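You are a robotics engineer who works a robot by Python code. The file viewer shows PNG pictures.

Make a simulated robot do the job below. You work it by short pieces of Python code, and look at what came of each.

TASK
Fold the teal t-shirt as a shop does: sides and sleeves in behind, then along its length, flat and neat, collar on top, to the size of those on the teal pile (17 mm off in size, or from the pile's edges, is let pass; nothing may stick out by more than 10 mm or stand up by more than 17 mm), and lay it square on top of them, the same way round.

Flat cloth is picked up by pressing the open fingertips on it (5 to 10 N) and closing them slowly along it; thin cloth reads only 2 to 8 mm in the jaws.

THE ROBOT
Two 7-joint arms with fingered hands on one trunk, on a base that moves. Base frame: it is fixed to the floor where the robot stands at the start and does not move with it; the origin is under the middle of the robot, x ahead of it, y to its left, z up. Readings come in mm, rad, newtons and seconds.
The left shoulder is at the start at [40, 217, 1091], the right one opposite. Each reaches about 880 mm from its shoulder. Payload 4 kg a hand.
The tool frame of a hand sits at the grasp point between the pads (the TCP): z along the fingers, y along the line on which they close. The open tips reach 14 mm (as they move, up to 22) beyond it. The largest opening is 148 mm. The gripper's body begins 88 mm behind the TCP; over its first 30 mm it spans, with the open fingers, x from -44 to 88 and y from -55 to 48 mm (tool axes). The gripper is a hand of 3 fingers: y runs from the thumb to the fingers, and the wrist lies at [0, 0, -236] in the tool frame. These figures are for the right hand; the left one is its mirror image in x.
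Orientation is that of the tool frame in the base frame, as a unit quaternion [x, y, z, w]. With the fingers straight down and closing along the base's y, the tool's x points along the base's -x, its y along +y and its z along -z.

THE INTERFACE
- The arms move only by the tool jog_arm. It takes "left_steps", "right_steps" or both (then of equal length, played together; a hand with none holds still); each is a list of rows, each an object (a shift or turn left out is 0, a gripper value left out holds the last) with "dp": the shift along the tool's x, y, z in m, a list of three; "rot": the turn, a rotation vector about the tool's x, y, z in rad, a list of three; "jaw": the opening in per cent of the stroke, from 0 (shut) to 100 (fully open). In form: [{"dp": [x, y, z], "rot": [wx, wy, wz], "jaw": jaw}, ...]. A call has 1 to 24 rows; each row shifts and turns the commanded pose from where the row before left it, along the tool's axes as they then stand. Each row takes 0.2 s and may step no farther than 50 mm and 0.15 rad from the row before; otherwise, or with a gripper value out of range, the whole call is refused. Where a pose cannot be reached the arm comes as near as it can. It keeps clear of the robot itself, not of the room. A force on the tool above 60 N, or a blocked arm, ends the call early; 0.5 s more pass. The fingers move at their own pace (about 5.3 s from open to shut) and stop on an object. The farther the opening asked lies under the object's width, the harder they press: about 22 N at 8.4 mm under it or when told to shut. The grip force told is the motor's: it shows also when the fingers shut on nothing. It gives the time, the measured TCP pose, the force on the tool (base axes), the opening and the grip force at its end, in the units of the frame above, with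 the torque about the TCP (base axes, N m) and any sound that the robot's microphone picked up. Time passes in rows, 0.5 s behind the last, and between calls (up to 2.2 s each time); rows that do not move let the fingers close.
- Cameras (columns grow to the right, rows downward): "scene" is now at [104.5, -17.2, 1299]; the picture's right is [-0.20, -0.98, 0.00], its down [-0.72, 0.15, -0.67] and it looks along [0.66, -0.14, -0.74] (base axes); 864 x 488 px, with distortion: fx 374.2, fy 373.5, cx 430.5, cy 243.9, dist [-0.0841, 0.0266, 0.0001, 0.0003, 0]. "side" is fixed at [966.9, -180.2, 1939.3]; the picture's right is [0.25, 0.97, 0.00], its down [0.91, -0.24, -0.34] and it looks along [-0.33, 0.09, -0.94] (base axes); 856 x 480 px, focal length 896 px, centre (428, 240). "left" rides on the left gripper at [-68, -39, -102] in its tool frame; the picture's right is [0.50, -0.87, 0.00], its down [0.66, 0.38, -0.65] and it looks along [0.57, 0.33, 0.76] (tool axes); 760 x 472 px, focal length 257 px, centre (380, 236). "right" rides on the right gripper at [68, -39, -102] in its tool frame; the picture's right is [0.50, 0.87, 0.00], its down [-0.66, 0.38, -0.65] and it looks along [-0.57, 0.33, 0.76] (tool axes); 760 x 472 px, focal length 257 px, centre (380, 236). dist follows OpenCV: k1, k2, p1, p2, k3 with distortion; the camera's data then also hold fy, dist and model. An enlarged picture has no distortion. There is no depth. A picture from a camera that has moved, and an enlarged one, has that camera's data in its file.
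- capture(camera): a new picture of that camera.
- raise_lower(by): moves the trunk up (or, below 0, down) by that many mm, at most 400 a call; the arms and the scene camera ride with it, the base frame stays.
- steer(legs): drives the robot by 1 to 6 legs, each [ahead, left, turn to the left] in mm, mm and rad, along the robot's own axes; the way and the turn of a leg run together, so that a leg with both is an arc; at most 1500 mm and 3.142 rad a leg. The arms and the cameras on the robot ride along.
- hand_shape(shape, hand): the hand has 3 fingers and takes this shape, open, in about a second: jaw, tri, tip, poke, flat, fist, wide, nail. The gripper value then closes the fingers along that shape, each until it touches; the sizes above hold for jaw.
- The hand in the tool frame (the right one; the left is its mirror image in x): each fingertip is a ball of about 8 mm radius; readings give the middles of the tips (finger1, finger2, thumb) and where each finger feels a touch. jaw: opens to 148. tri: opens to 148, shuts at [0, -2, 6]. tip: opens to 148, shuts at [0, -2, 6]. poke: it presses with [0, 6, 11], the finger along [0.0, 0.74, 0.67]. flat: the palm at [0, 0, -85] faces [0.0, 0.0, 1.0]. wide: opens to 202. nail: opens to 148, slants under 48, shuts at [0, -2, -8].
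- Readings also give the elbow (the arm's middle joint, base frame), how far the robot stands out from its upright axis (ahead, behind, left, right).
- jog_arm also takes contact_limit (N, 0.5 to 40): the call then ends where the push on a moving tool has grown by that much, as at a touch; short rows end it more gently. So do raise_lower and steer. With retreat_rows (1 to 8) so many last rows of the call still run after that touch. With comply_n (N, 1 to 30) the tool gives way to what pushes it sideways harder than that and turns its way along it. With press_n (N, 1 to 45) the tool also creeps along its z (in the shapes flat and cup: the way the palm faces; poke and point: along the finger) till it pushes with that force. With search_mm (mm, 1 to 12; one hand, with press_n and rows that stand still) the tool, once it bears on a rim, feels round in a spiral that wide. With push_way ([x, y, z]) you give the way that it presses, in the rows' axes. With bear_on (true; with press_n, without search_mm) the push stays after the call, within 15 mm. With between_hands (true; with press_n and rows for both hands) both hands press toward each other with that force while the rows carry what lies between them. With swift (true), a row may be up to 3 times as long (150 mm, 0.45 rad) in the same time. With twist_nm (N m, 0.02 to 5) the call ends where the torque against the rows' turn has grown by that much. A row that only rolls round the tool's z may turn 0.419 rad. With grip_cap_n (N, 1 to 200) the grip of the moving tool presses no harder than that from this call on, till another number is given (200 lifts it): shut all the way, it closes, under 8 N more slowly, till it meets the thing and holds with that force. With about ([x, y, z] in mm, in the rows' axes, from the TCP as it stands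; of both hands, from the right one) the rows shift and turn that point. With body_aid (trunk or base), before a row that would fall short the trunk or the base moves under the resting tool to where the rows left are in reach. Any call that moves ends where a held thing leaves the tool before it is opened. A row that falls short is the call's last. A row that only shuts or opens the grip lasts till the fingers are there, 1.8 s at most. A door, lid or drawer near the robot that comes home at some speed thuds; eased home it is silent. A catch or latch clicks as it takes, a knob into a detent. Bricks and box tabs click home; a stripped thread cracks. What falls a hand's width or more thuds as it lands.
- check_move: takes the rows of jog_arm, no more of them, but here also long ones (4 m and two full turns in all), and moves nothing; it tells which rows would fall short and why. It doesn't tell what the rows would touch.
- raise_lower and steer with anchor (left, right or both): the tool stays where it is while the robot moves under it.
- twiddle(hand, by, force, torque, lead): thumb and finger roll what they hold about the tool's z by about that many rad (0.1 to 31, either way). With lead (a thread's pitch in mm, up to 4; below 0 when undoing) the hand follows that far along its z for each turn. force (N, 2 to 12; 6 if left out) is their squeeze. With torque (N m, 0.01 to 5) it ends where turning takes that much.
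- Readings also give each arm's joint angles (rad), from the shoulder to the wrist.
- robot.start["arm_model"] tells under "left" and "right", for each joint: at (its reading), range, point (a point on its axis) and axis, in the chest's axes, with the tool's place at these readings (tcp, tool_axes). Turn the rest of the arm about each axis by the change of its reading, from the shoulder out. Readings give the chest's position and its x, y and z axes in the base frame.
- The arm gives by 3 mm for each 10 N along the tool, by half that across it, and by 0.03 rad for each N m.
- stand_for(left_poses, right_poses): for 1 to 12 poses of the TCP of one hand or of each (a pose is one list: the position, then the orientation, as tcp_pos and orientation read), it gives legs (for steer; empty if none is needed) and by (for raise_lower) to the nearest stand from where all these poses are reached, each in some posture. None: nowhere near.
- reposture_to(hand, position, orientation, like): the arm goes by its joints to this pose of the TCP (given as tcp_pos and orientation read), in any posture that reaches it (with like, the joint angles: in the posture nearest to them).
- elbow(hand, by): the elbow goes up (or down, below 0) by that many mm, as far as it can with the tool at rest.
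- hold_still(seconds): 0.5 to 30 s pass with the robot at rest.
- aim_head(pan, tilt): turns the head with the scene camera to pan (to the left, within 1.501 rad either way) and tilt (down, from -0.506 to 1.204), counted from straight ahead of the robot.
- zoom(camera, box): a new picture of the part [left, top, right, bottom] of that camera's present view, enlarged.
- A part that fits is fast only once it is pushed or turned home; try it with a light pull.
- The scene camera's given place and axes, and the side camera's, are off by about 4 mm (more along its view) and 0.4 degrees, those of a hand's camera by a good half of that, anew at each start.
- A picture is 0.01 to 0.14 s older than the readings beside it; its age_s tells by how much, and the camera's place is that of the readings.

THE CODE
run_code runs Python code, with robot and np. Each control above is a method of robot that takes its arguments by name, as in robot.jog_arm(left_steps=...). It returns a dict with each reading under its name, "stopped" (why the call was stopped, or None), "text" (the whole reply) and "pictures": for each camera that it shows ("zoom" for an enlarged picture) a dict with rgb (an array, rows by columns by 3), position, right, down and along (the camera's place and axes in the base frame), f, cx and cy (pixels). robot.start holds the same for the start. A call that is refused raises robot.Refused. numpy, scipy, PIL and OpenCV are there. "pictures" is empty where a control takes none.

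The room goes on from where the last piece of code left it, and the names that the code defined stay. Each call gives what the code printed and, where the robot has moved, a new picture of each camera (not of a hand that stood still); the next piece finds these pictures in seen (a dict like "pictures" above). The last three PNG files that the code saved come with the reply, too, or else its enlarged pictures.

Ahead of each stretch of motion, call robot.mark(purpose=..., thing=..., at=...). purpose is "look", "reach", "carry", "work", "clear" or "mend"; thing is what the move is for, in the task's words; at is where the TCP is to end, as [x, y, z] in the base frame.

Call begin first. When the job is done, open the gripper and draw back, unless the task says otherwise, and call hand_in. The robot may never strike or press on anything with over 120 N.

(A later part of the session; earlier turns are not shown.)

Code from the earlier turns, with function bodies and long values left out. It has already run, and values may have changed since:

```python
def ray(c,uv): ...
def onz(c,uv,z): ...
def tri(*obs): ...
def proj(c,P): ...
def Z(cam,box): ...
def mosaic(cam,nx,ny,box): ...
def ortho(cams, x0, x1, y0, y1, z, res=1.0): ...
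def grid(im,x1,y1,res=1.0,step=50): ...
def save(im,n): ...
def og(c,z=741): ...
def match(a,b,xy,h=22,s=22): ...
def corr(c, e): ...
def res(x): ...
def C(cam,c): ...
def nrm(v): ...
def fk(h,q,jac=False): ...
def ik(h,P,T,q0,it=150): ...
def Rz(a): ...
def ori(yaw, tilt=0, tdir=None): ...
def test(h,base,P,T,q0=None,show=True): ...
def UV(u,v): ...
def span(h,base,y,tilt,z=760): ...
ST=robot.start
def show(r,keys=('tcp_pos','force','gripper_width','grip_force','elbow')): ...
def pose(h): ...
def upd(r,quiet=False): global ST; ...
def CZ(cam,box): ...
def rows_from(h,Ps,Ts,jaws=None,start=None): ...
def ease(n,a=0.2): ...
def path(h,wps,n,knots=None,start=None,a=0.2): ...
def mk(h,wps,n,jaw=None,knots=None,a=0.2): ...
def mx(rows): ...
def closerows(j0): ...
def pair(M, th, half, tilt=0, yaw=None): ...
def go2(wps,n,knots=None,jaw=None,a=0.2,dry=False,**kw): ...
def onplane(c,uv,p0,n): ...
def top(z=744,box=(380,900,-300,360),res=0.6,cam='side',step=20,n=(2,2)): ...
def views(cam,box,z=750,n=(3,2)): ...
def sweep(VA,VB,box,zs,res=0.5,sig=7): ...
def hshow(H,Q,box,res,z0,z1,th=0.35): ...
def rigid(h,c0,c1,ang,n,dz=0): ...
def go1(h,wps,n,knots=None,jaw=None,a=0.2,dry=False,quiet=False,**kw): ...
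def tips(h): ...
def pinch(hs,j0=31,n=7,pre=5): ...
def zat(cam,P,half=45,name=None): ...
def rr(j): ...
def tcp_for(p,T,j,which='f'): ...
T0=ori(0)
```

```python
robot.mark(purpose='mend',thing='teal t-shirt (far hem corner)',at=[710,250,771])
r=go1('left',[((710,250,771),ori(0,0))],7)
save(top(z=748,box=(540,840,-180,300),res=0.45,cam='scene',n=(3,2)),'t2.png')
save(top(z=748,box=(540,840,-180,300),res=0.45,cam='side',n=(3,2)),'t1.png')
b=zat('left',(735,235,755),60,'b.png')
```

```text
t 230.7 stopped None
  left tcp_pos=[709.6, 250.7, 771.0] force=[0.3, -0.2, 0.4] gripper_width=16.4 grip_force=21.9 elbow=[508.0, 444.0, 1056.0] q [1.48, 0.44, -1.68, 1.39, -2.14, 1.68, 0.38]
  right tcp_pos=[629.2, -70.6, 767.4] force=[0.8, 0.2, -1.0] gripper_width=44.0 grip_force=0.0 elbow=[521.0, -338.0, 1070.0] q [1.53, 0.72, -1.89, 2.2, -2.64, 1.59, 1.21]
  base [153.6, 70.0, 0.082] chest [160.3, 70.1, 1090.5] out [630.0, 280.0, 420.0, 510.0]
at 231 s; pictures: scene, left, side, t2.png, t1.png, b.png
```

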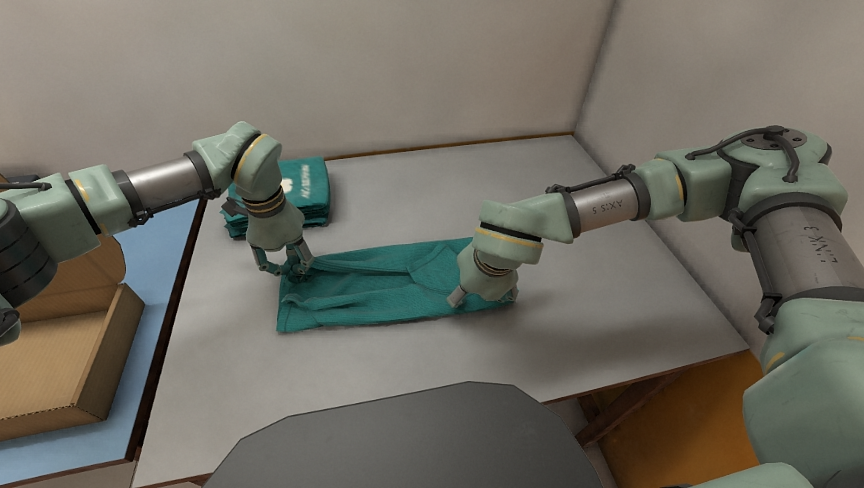

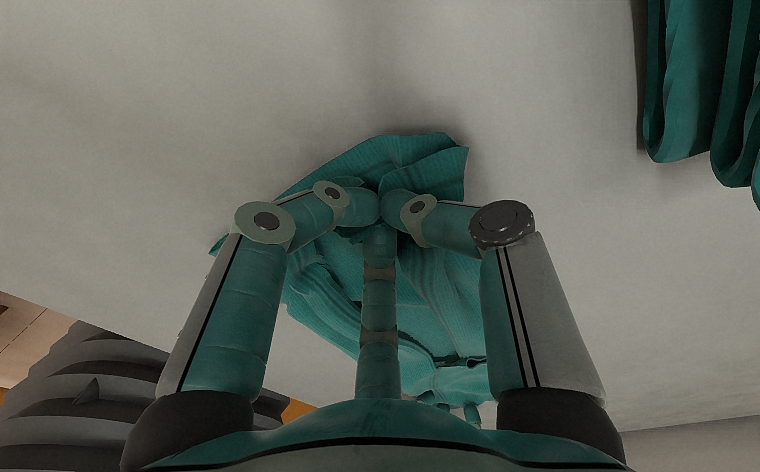

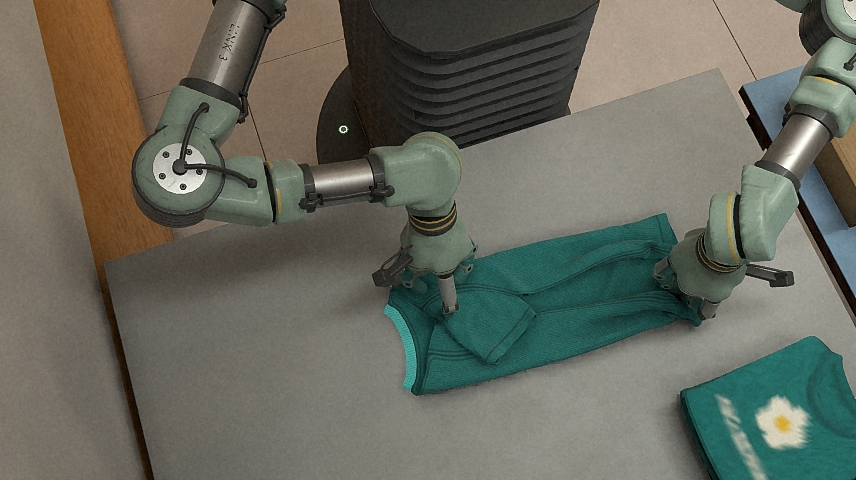

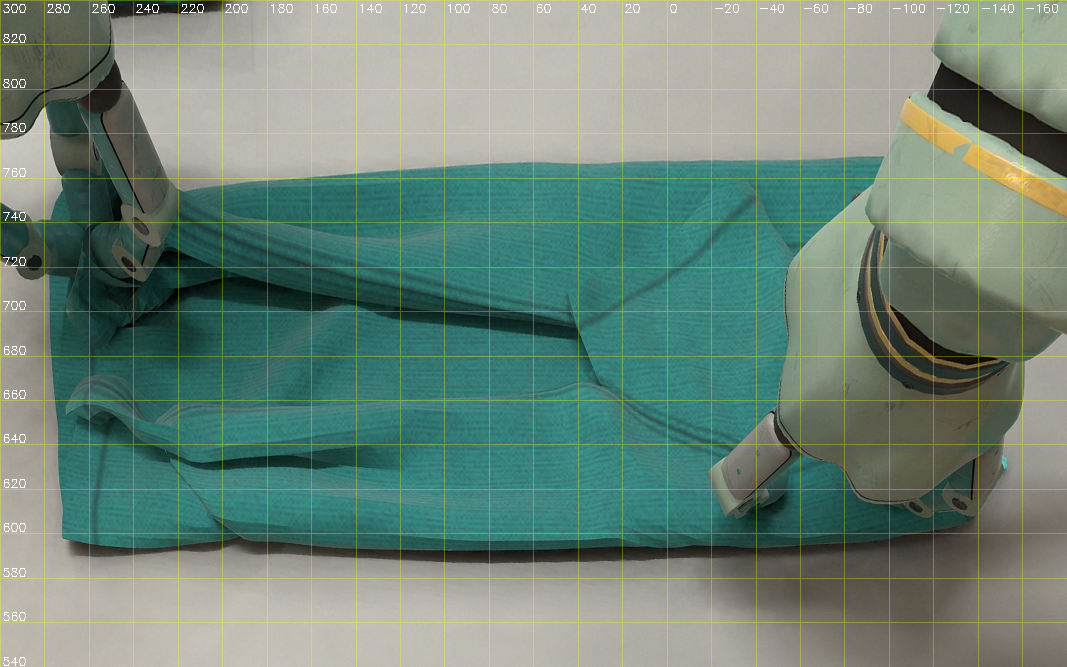

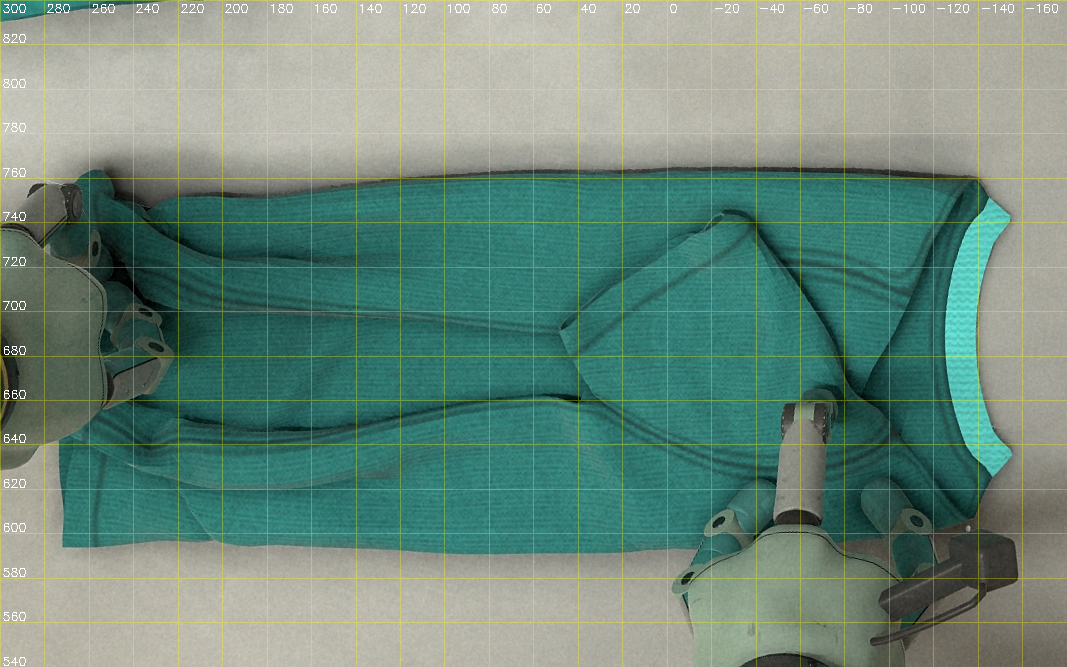

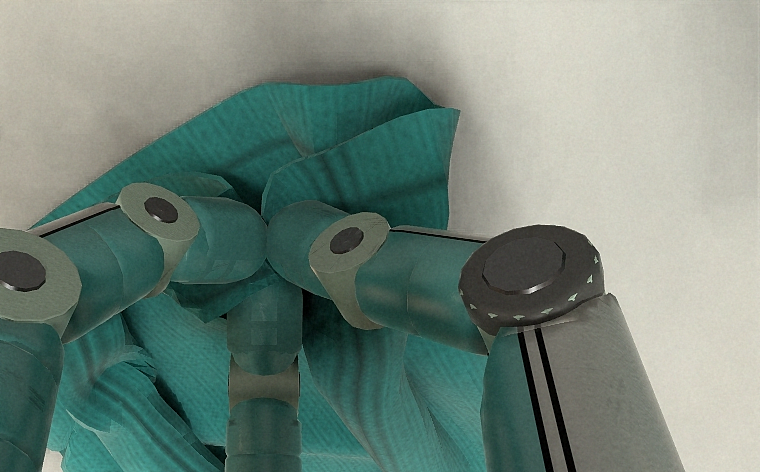

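```python
robot.mark(purpose='mend',thing='teal t-shirt (far hem corner)',at=[728,252,800])
L=mk('left',[((729,253,769),T0)],4)
L+=[{'dp':[0,0,0],'jaw':j} for j in [12,15.5,19,22.5,26,29,30]]
L+=[{'dp':[0,0,-0.008]}]*4
r=upd(robot.jog_arm(left_steps=L))
save(top(z=748,box=(560,820,60,300),res=0.3,cam='scene',n=(2,2)),'t2.png')
save(top(z=748,box=(560,820,60,300),res=0.3,cam='side',n=(2,2)),'t1.png')
b=zat('left',(720,235,755),70,'b.png')
```

```text
t 235.2 stopped None
  left tcp_pos=[729.0, 252.8, 801.3] force=[0.0, 0.4, 0.0] gripper_width=44.6 grip_force=0.1 elbow=[514.0, 434.0, 1076.0] q [1.54, 0.41, -1.68, 1.3, -2.1, 1.73, 0.29]
  right tcp_pos=[629.3, -70.6, 767.4] force=[1.3, -0.2, -1.2] gripper_width=44.0 grip_force=0.0 elbow=[521.0, -338.0, 1070.0] q [1.53, 0.72, -1.89, 2.2, -2.64, 1.59, 1.21]
  base [153.6, 70.0, 0.082] chest [160.4, 70.0, 1090.5] out [660.0, 280.0, 400.0, 510.0]
at 235 s; pictures: scene, left, side, t2.png, t1.png, b.png
```

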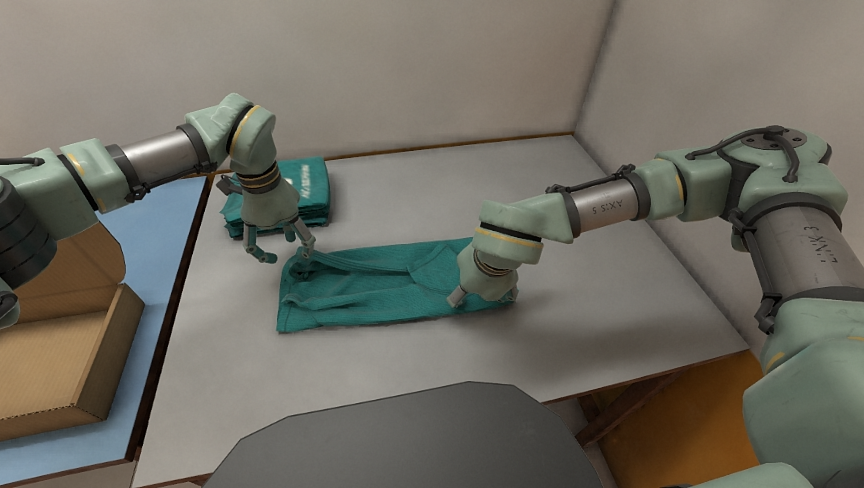

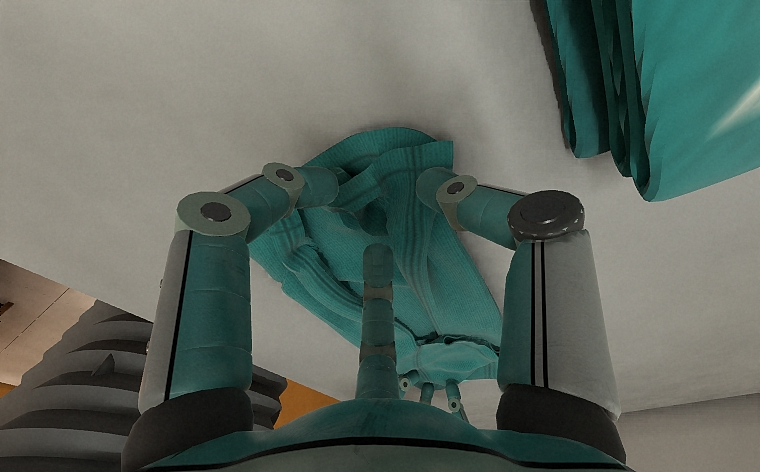

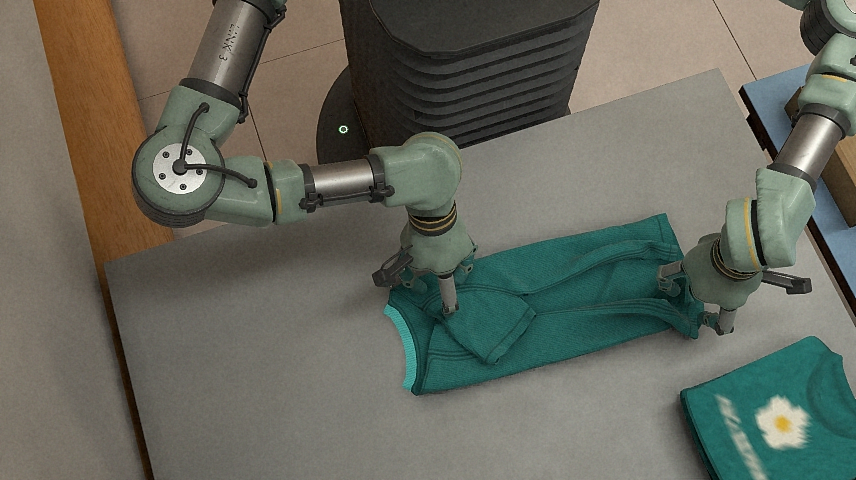

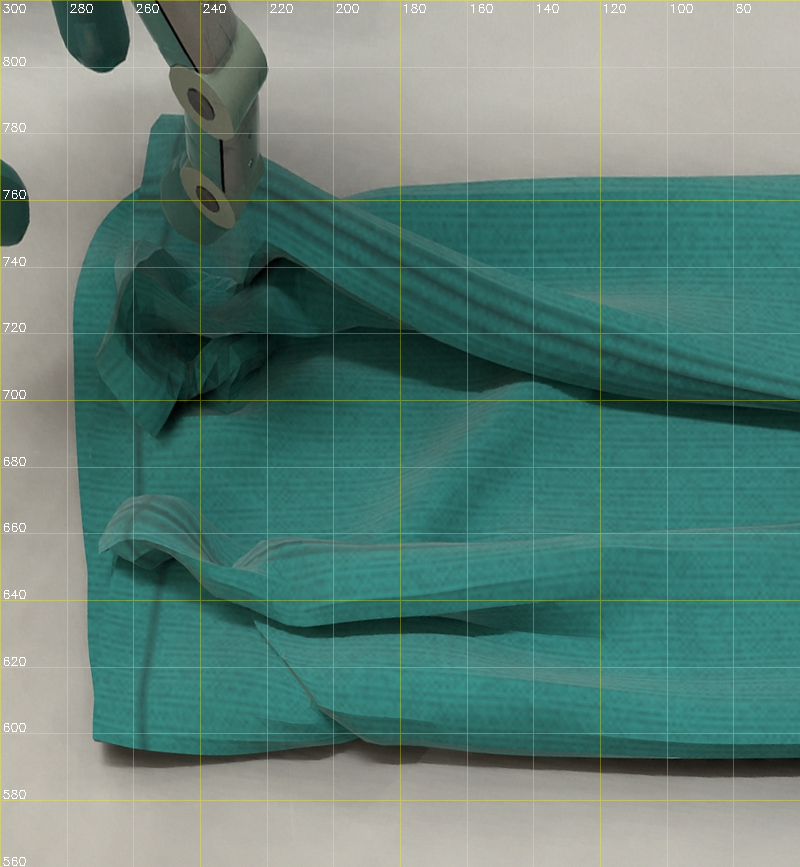

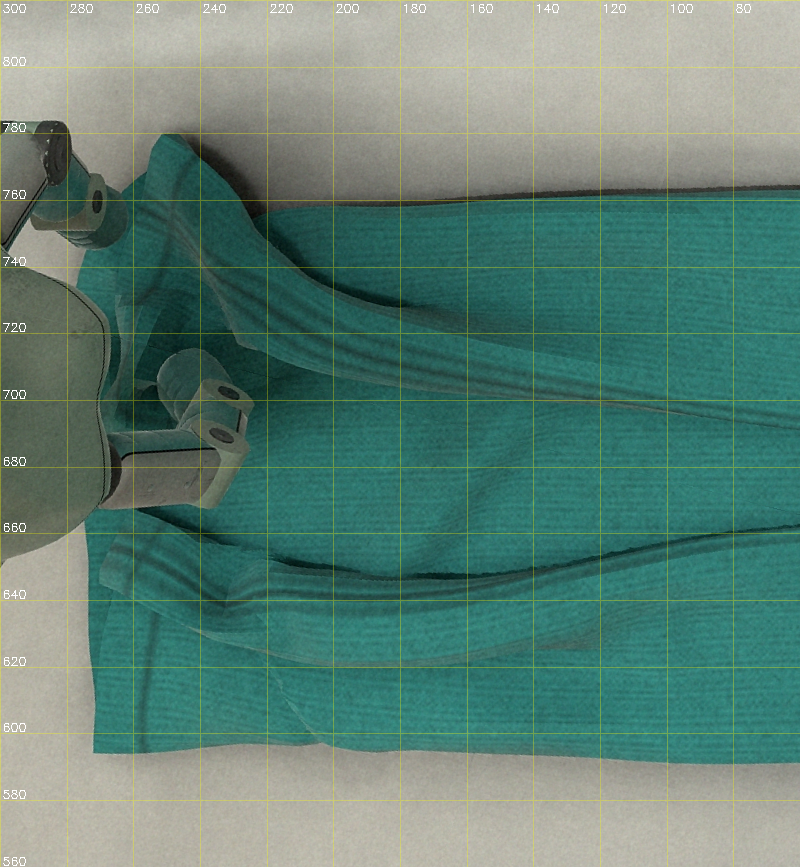

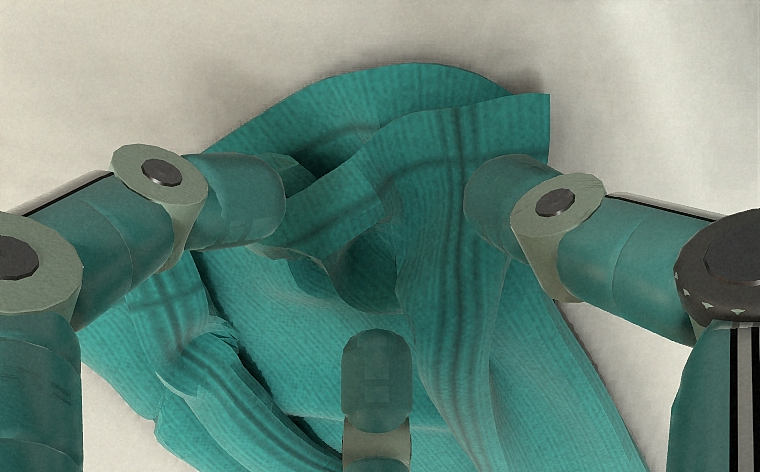

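```python
print(ST["left joints allow a turn about the tool's z of"],ST["right joints allow a turn about the tool's z of"],ST['trunk travel left (down, up)'])
def chk(wps,n=1):
    # wps: list of ((Pl,Tl),(Pr,Tr)); long rows
    L=rows_from('left',[w[0][0] for w in wps],[w[0][1] for w in wps]);R=rows_from('right',[w[1][0] for w in wps],[w[1][1] for w in wps])
    return robot.check_move(left_steps=L,right_steps=R)['text']
up=(((745,255,810),ori(-60)),((620,60,830),ori(-35)))
for tl,tr in [(0,0),(5,5),(8,8)]:
    g=(((750,253,790),ori(-118,tl,-120)),((616,254,790),ori(-70,tr,60)))
    g2=(((750,253,758),ori(-118,tl,-120)),((616,254,758),ori(-70,tr,60)))
    print(tl,tr,chk([up,g,g2]))
```

```text
Traceback (most recent call last):
  File "code91", line 1, in <module>
    print(ST["left joints allow a turn about the tool's z of"],ST["right joints allow a turn about the tool's z of"],ST['trunk travel left (down, up)'])
                                                               ~~^^^^^^^^^^^^^^^^^^^^^^^^^^^^^^^^^^^^^^^^^^^^^^^^^^^
KeyError: "right joints allow a turn about the tool's z of"
at 235 s; pictures: none, as the robot has not moved
```

```python
print([(k,v) for k,v in ST.items() if 'allow' in k or 'trunk' in k])
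def chk(wps,n=1):
    L=rows_from('left',[w[0][0] for w in wps],[w[0][1] for w in wps]);R=rows_from('right',[w[1][0] for w in wps],[w[1][1] for w in wps])
    return robot.check_move(left_steps=L,right_steps=R)['text']
up=(((745,255,810),ori(-60)),((620,60,830),ori(-35)))
for tl,tr in [(0,0),(5,5),(8,8)]:
    g=(((750,253,790),ori(-118,tl,-120)),((616,254,790),ori(-70,tr,60)))
    g2=(((750,253,758),ori(-118,tl,-120)),((616,254,758),ori(-70,tr,60)))
    print(tl,tr,chk([up,g,g2]))
print(robot.start['arm_model']['left'])
```

```text
[("left joints allow a turn about the tool's z of", [3.316, -3.142]), ('trunk travel left (down, up)', [-261.0, 245.0])]
0 0 every row is in reach
left fingertips at the last pose, as now bent (base frame): [[780.0, 253.0, 752.0], [735.0, 278.0, 752.0], [736.0, 226.0, 752.0]]
right fingertips at the last pose, as now bent (base frame): [[588.0, 260.0, 752.0], [637.0, 278.0, 752.0], [627.0, 227.0, 752.0]]
5 5 every row is in reach
left fingertips at the last pose, as now bent (base frame): [[780.0, 253.0, 751.0], [734.0, 278.0, 751.0], [736.0, 226.0, 755.0]]
right fingertips at the last pose, as now bent (base frame): [[588.0, 261.0, 752.0], [637.0, 278.0, 755.0], [628.0, 227.0, 751.0]]
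8 8 every row is in reach
left fingertips at the last pose, as now bent (base frame): [[780.0, 253.0, 750.0], [734.0, 277.0, 750.0], [736.0, 226.0, 756.0]]
right fingertips at the last pose, as now bent (base frame): [[588.0, 261.0, 751.0], [637.0, 278.0, 757.0], [628.0, 228.0, 750.0]]
{'at': [2.03837, 0.37123, -1.76418, 1.26205, -1.86087, 2.07956, -1.40464], 'range': [[-1.15192, 2.96706], [-0.40143, 2.56563], [-2.56563, 2.56563], [0.03491, 2.51327], [-2.86234, 2.86234], [-2.86234, 2.86234], [-3.00197, 3.00197]], 'point': [[35.0, 147.2, 0.9], [35.0, 217.3, 0.8], [125.9, 257.1, 47.2], [350.2, 322.4, 155.3], [427.0, 273.6, 178.2], [547.4, 129.8, 201.0], [547.9, 129.8, 146.0]], 'axis': [[0.0, -1.0, 0.0007], [-0.4548, 0.0006, 0.8906], [-0.8299, -0.363, -0.4236], [0.3843, 0.1784, -0.9058], [-0.6375, 0.761, -0.1206], [0.1401, 0.854, 0.5011], [-0.0082, 0.0003, 1.0]], 'slides': [False, False, False, False, False, False, False], 'tcp': [549.3, 129.7, -34.7], 'tool_axes': [[-1.0, 0.0012, -0.0082], [0.0012, 1.0, -0.0003], [0.0082, -0.0003, -1.0]]}
at 235 s; pictures: scene, side
```

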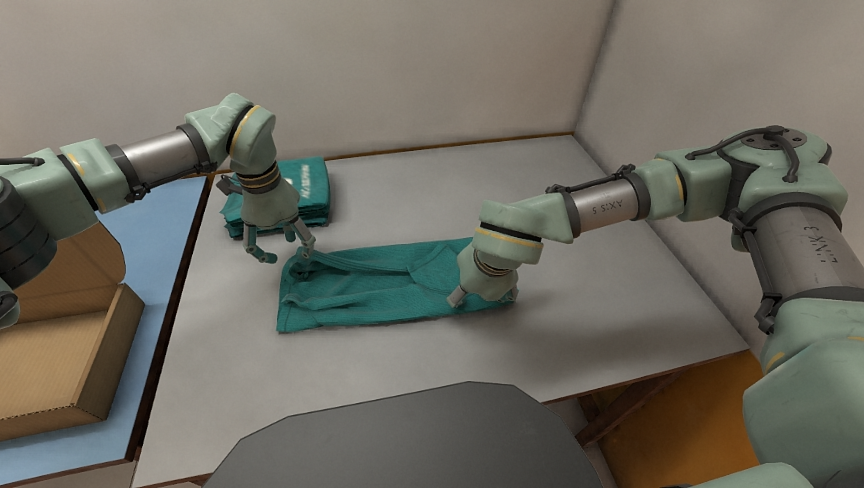

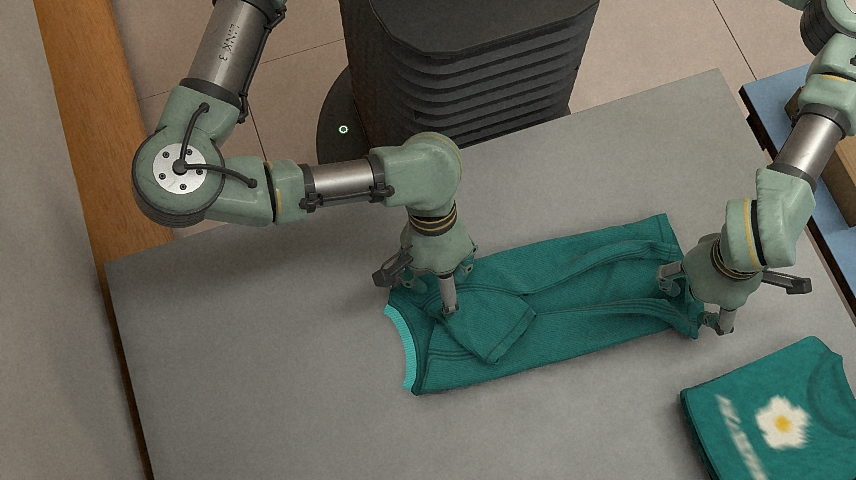

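```python
for sep in (120,110,100,90,70):
    g=(((616+sep,253,790),ori(-118)),((616,254,790),ori(-70)))
    print(sep,chk([up,g]).split('\n')[0][:300])
c=CZ('side',[280,0,640,200]);save(np.clip(c['rgb'].astype(float)*2.2,0,255).astype(np.uint8),'a.png')
save(top(z=742,box=(150,520,-260,360),res=0.7,cam='side',n=(2,1)),'t1.png')
```

```text
120 every row is in reach
110 right hand would fall short: row 2 (row 2: the arm would meet the other arm; short by 8.0 mm and 0.017 rad; the last pose is in reach with the trunk moved by -50.0 mm; with body_aid the robot looks for a place from which the rows are in reach)
100 left hand would fall short: row 2 (row 2: the arm would meet the other arm; short by 2.0 mm and 0.052 rad; another posture of the arm reaches the last pose; with body_aid the robot looks for a place from which the rows are in reach)
90 left hand would fall short: row 2 (row 2: the arm would meet the other arm; short by 9.0 mm and 0.192 rad; another posture of the arm reaches the last pose; with body_aid the robot looks for a place from which the rows are in reach)
70 left hand would fall short: row 2 (row 2: the arm would meet the other arm; short by 14.0 mm and 0.227 rad; another posture of the arm reaches the last pose; with body_aid the robot looks for a place from which the rows are in reach)
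at 235 s; pictures: scene, side, a.png, t1.png
```

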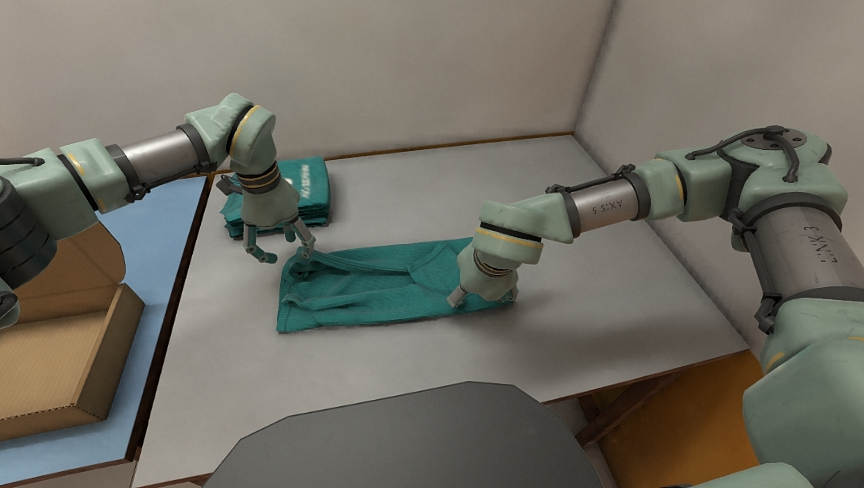

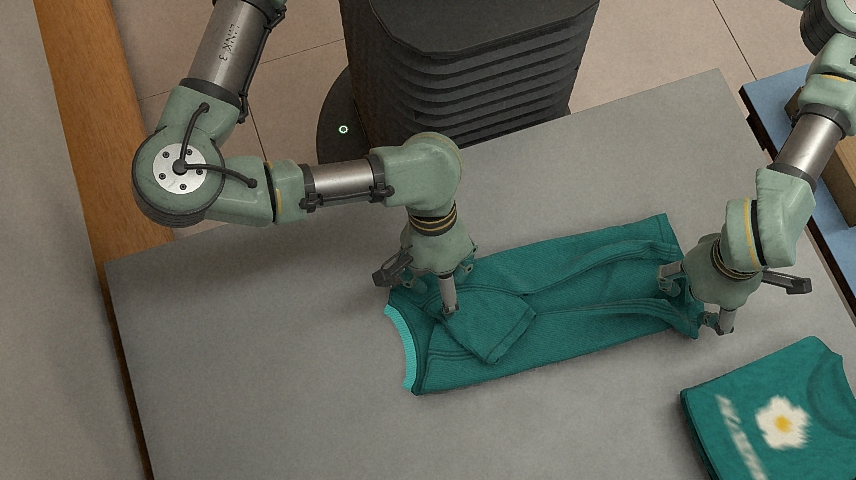

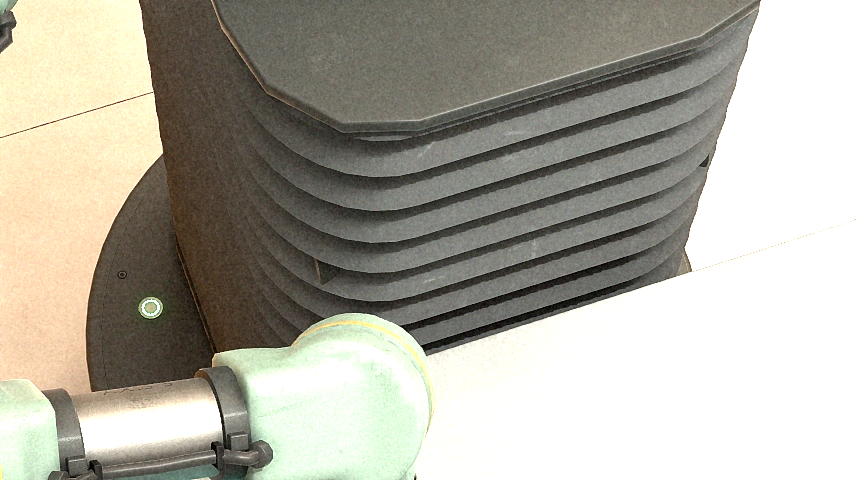

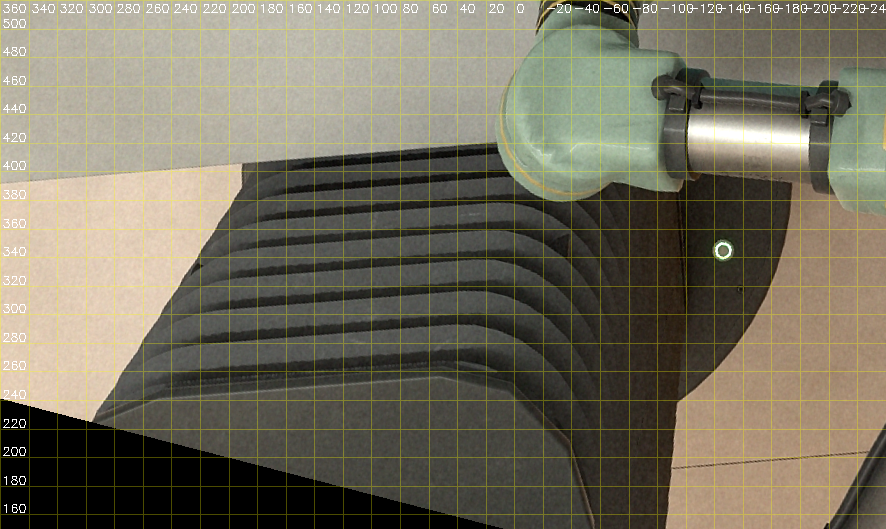

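```python
robot.mark(purpose='reach',thing='teal t-shirt (hem corners)',at=[624,261,762])
TL=ori(-30);TR=ori(-90)
Pr,_=pose('right');Pl,_=pose('left')
wps=[((Pl+[3,0,2],ori(-3)),(Pr+[0,4,30],ori(-6,17,0))),
     (((742,250,803),ori(-20)),((622,130,830),ori(-55,6,0))),
     (((748,247,795),TL),((624,254,797),TR)),
     (((749,247,763),TL),((624,261,763),TR))]
r=go2(wps,20,knots=[0,0.12,0.5,0.85,1],jaw=30)
if r:
    print(tips('left'),tips('right'))
    b=zat('right',(624,255,748),60,'b.png');a=zat('left',(749,247,748),60,'a.png')
```

```text
(np.float64(11.1), np.float64(0.046)) (np.float64(39.7), np.float64(0.135)) right hand would fall short: row 16 (row 16: the arm would meet the other arm; short by 4.0 mm and 0.035 rad; the last pose is in reach with the trunk moved by 50.0 mm; with body_aid the robot looks for a place from which the rows are in reach)
left fingertips at the last pose, as now bent (base frame): [[750.0, 276.0, 757.0], [723.0, 231.0, 757.0], [775.0, 231.0, 757.0]]
right fingertips at the last pose, as now bent (base frame): [[599.0, 277.0, 758.0], [651.0, 277.0, 757.0], [625.0, 232.0, 758.0]]
at 235 s; pictures: scene, side
```

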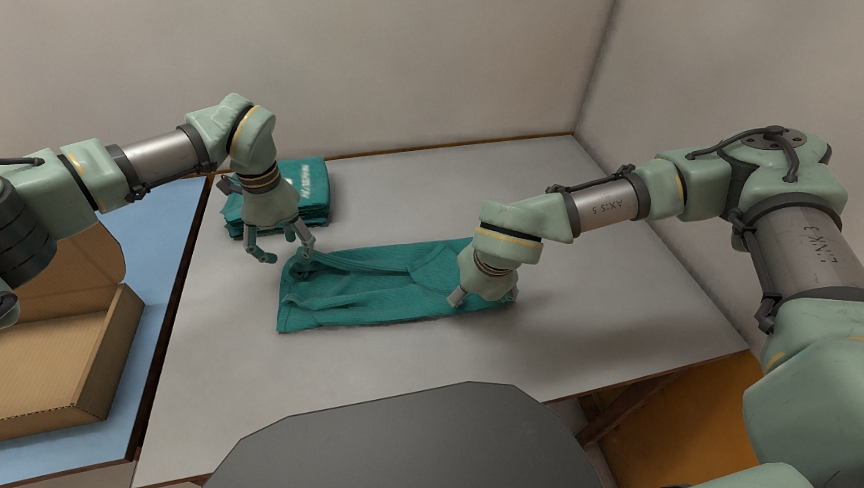

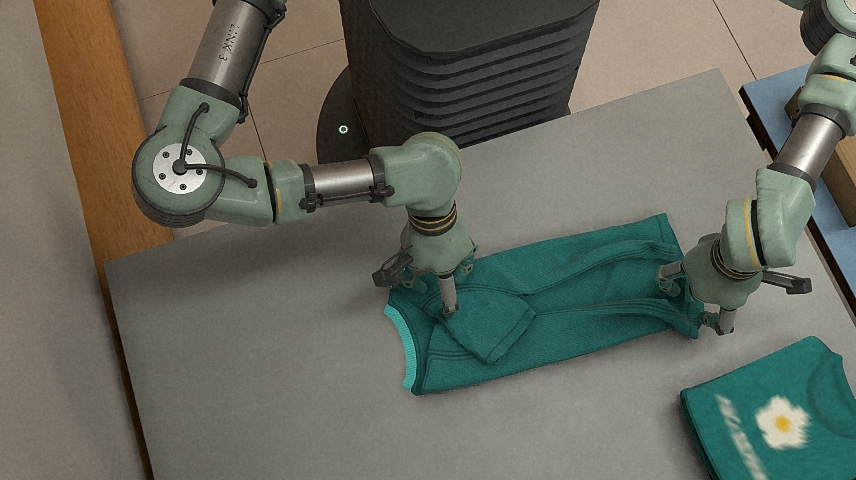

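```python
wps=[((Pl+[3,0,2],ori(-3)),(Pr+[0,4,30],ori(-6,17,0))),
     (((745,250,803),ori(-20)),((600,140,830),ori(-55,6,0))),
     (((750,247,795),TL),((612,259,797),TR)),
     (((750,247,763),TL),((623,261,763),TR))]
r=go2(wps,20,knots=[0,0.12,0.5,0.85,1],jaw=30)
if r:
    print(tips('left'),tips('right'))
    b=zat('right',(624,255,748),60,'b.png');a=zat('left',(749,247,748),60,'a.png')
```

```text
(np.float64(11.1), np.float64(0.046)) (np.float64(42.3), np.float64(0.135)) left hand would fall short: row 17 (row 17: the arm would meet the other arm; short by 4.0 mm and 0.0 rad; another posture of the arm reaches the last pose; with body_aid the robot looks for a place from which the rows are in reach)
left fingertips at the last pose, as now bent (base frame): [[750.0, 276.0, 757.0], [724.0, 231.0, 757.0], [776.0, 231.0, 757.0]]
right fingertips at the last pose, as now bent (base frame): [[599.0, 277.0, 757.0], [651.0, 277.0, 757.0], [624.0, 232.0, 757.0]]
at 235 s; pictures: scene, side
```

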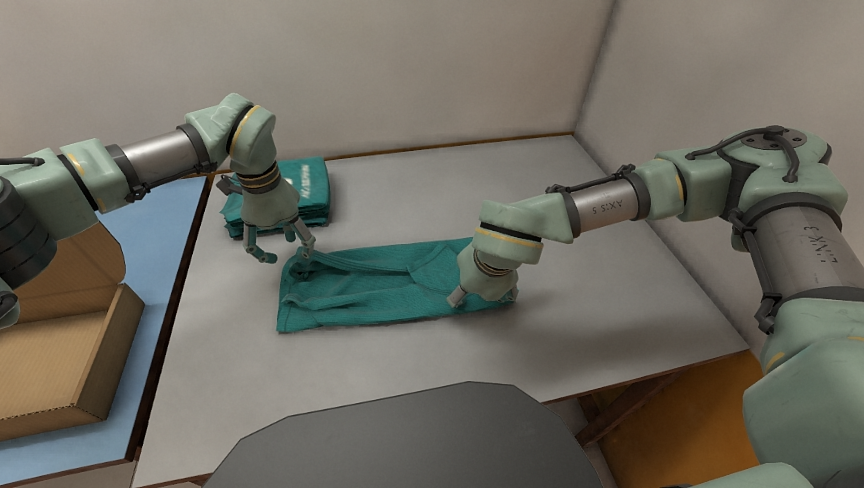

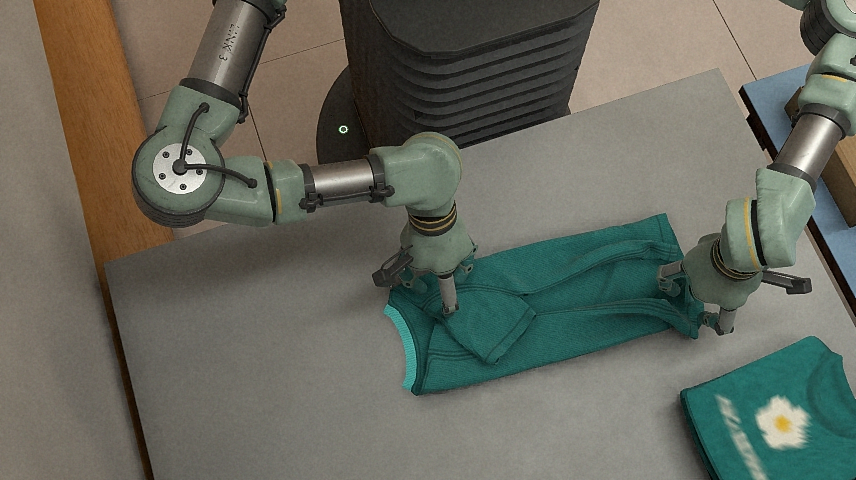

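```python
def arcpts(y0,yf,Lg,a=25,zt=753):
    # returns (y,z) of the TCP for a fold toward -y about yf, grip starting at y0
    pts=[]
    L0=y0-yf
    for s in (50,100,150,L0-12):
        pts.append((yf+(L0-s)+a*np.arcsinh(s/a),zt+np.hypot(s,a)-a))
    pts.append((yf,zt+Lg-5))
    for s in (Lg-20,125,85,45):
        pts.append((yf-((Lg-s)+a*np.arcsinh(s/a)),zt+16+np.hypot(s,a)-a))
    return pts
pts=arcpts(255,65,178);print(np.round(pts).tolist())
def lt(y): return float(np.interp(y,[-115,-40,60,255],[22,14,7,5]))
def ld(y): return float(np.interp(y,[-115,60,255],[-50,-80,-120]))
for tl,tr in [(4,4),(6,5)]:
    TL=ori(-30,tl,-120);TR=ori(-90,tr,40)
    seq=[(((745,250,803),ori(-20)),((600,140,830),ori(-55,6,0))),(((750,247,795),TL),((615,259,797),TR)),(((750,247,760),TL),((623,261,760),TR))]
    seq+=[(((750,y-3,z),ori(-30,lt(y),ld(y))),((623,y+3,z),ori(-90,np.interp(y,[-115,255],[8,tr]),np.interp(y,[-115,255],[70,40])))) for y,z in pts+[(-113,780)]]
    print(tl,tr,chk(seq).split('\n')[0][:400])
```

```text
[[241.0, 784.0], [207.0, 831.0], [167.0, 880.0], [144.0, 908.0], [65.0, 926.0], [-19.0, 904.0], [-46.0, 871.0], [-76.0, 833.0], [-102.0, 795.0]]
4 4 every row is in reach
6 5 every row is in reach
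at 235 s; pictures: scene, side
```

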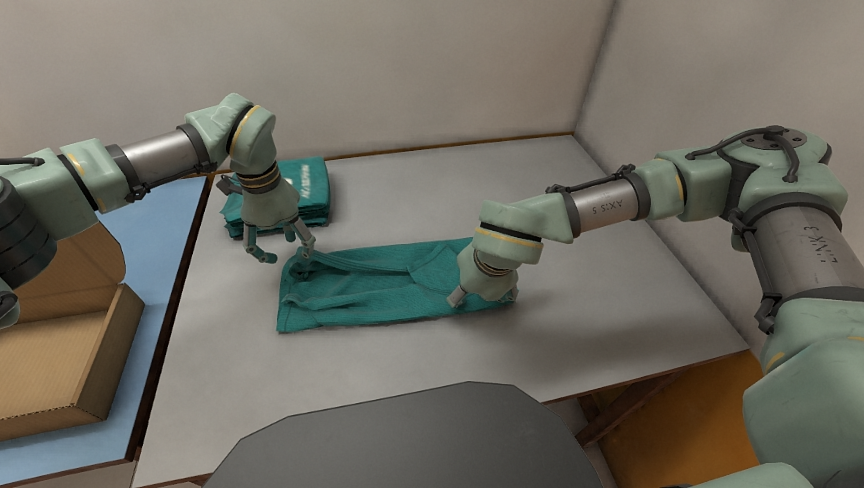

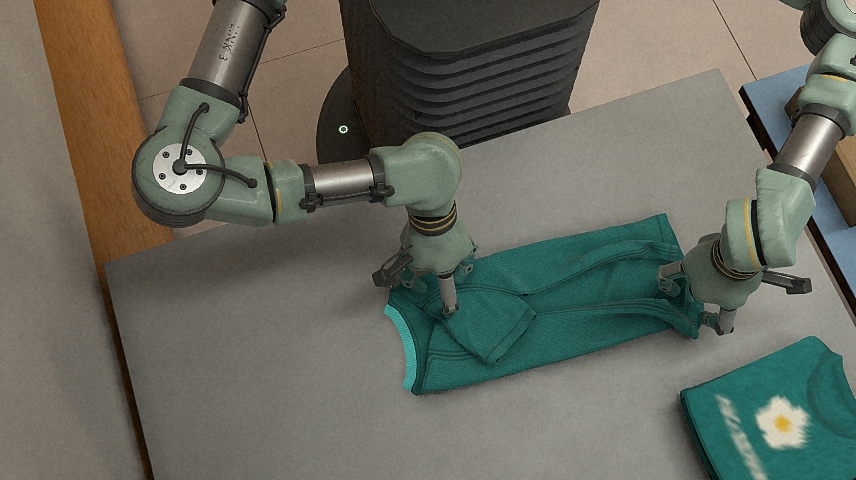

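```python
TL=ori(-30,7,-120);TR=ori(-90,3,0)
wps=[((Pl+[3,0,2],ori(-3)),(Pr+[0,4,30],ori(-6,17,0))),
     (((745,250,803),ori(-20,5,-120)),((605,140,830),ori(-55,6,0))),
     (((750,247,795),TL),((618,259,797),TR)),
     (((750,247,763),TL),((623,261,763),TR))]
r=go2(wps,20,knots=[0,0.12,0.5,0.85,1],jaw=30)
if r:
    print(tips('left'),tips('right'))
    b=zat('right',(624,255,748),60,'b.png');a=zat('left',(749,247,748),60,'a.png')
```

```text
t 240.4 stopped None
  left tcp_pos=[750.3, 246.6, 763.0] force=[-0.1, 0.5, 1.1] gripper_width=44.6 grip_force=0.0 elbow=[523.0, 406.0, 1053.0] q [1.48, 0.33, -1.7, 1.03, -1.94, 1.64, -0.41]
  right tcp_pos=[624.4, 262.4, 763.0] force=[0.0, 0.6, -0.4] gripper_width=44.0 grip_force=0.0 elbow=[545.0, -10.0, 1013.0] q [1.34, -0.21, -1.53, 1.16, -2.47, 1.89, 2.42]
  base [153.6, 70.0, 0.082] chest [160.7, 71.9, 1090.3] out [720.0, 280.0, 380.0, 280.0]
[[750.2, 275.4, 754.2], [723.5, 231.6, 760.4], [775.7, 231.3, 756.8]] [[599.4, 277.8, 755.2], [650.9, 277.3, 758.2], [624.4, 232.8, 756.7]]
at 240 s; pictures: scene, right, left, side, b.png, a.png
```

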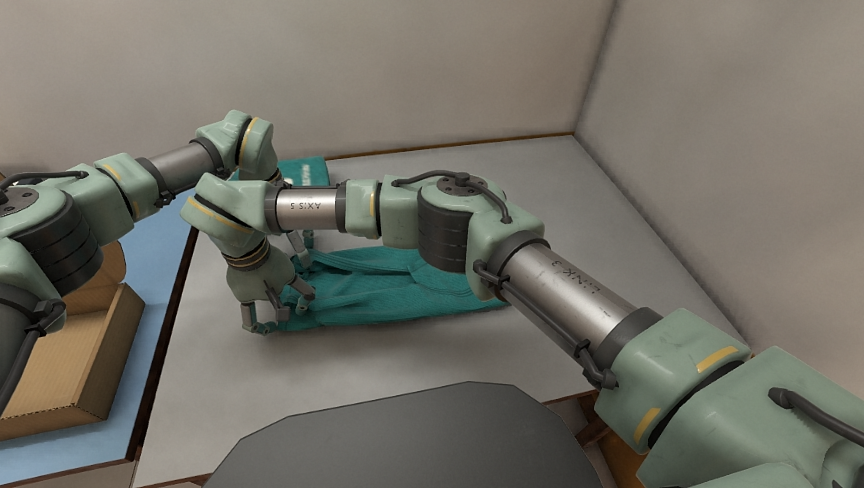

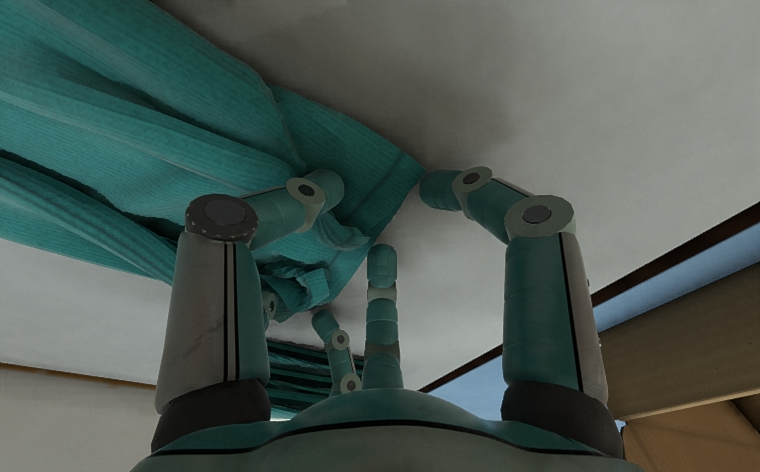

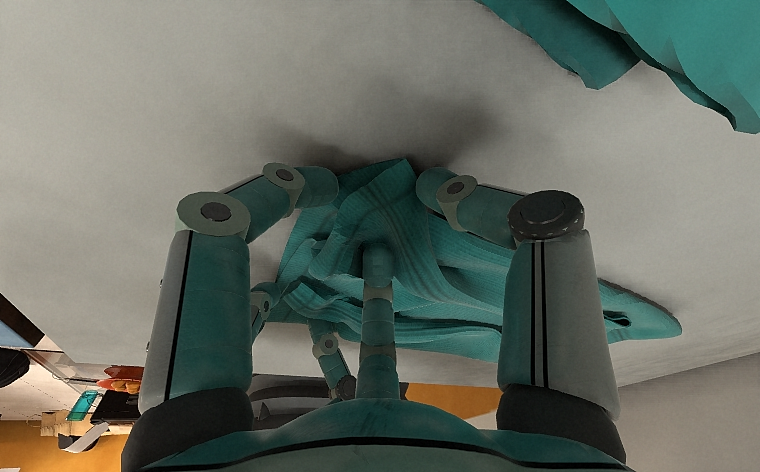

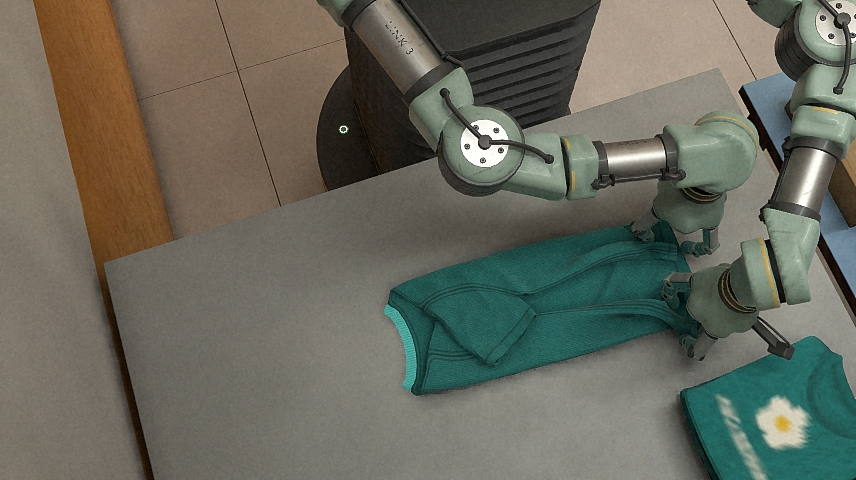

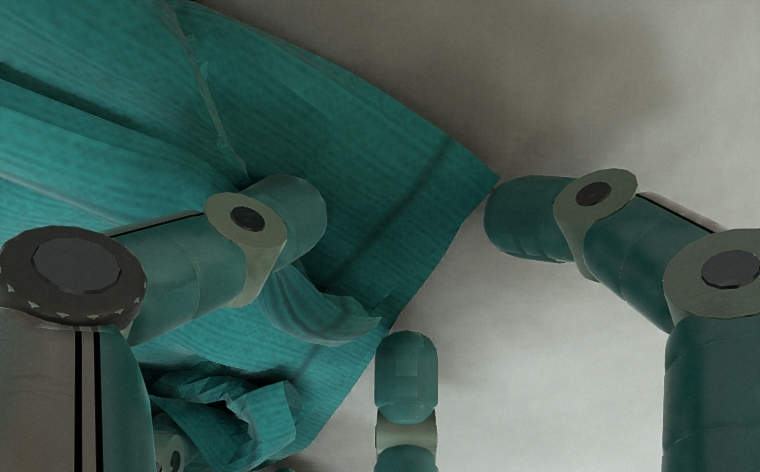

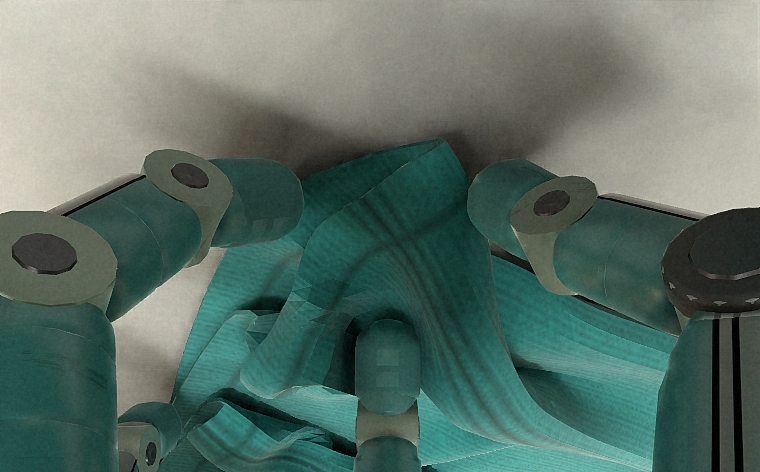

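```python
robot.mark(purpose='reach',thing='teal t-shirt (hem corners)',at=[624,257,756])
L=mk('left',[((751,246,760),ori(-30,6,-120))],2);R=mk('right',[((624,257,759.5),TR)],2)
st=[{'dp':[0,0,0]}]*4
cr=closerows(30)+[{'dp':[0,0,0],'jaw':0.0}]
r=upd(robot.jog_arm(left_steps=L+st+cr,right_steps=R+st+cr,press_n=7))
print(tips('left'),tips('right'))
b=zat('right',pose('right')[0],50,'b.png');a=zat('left',pose('left')[0],50,'a.png')
save(top(z=748,box=(540,840,-180,320),res=0.5,cam='side',n=(3,2)),'t1.png')
```

```text
t 246.1 stopped None
  left tcp_pos=[751.0, 243.9, 752.6] force=[0.8, -0.2, 7.0] gripper_width=17.1 grip_force=22.4 elbow=[522.0, 404.0, 1046.0] q [1.46, 0.32, -1.7, 1.04, -1.96, 1.61, -0.39]
  right tcp_pos=[625.2, 255.7, 754.5] force=[0.7, -1.4, 6.4] gripper_width=17.1 grip_force=21.7 elbow=[546.0, -17.0, 1006.0] q [1.32, -0.19, -1.54, 1.18, -2.48, 1.87, 2.43]
  base [153.6, 70.0, 0.082] chest [159.3, 71.0, 1090.3] out [710.0, 280.0, 380.0, 280.0]
[[750.4, 252.7, 749.9], [743.1, 237.8, 751.8], [760.4, 237.9, 749.6]] [[619.5, 262.3, 752.9], [631.5, 260.4, 753.0], [625.7, 244.4, 751.5]]
at 246 s; pictures: scene, right, left, side, b.png, a.png, t1.png
```

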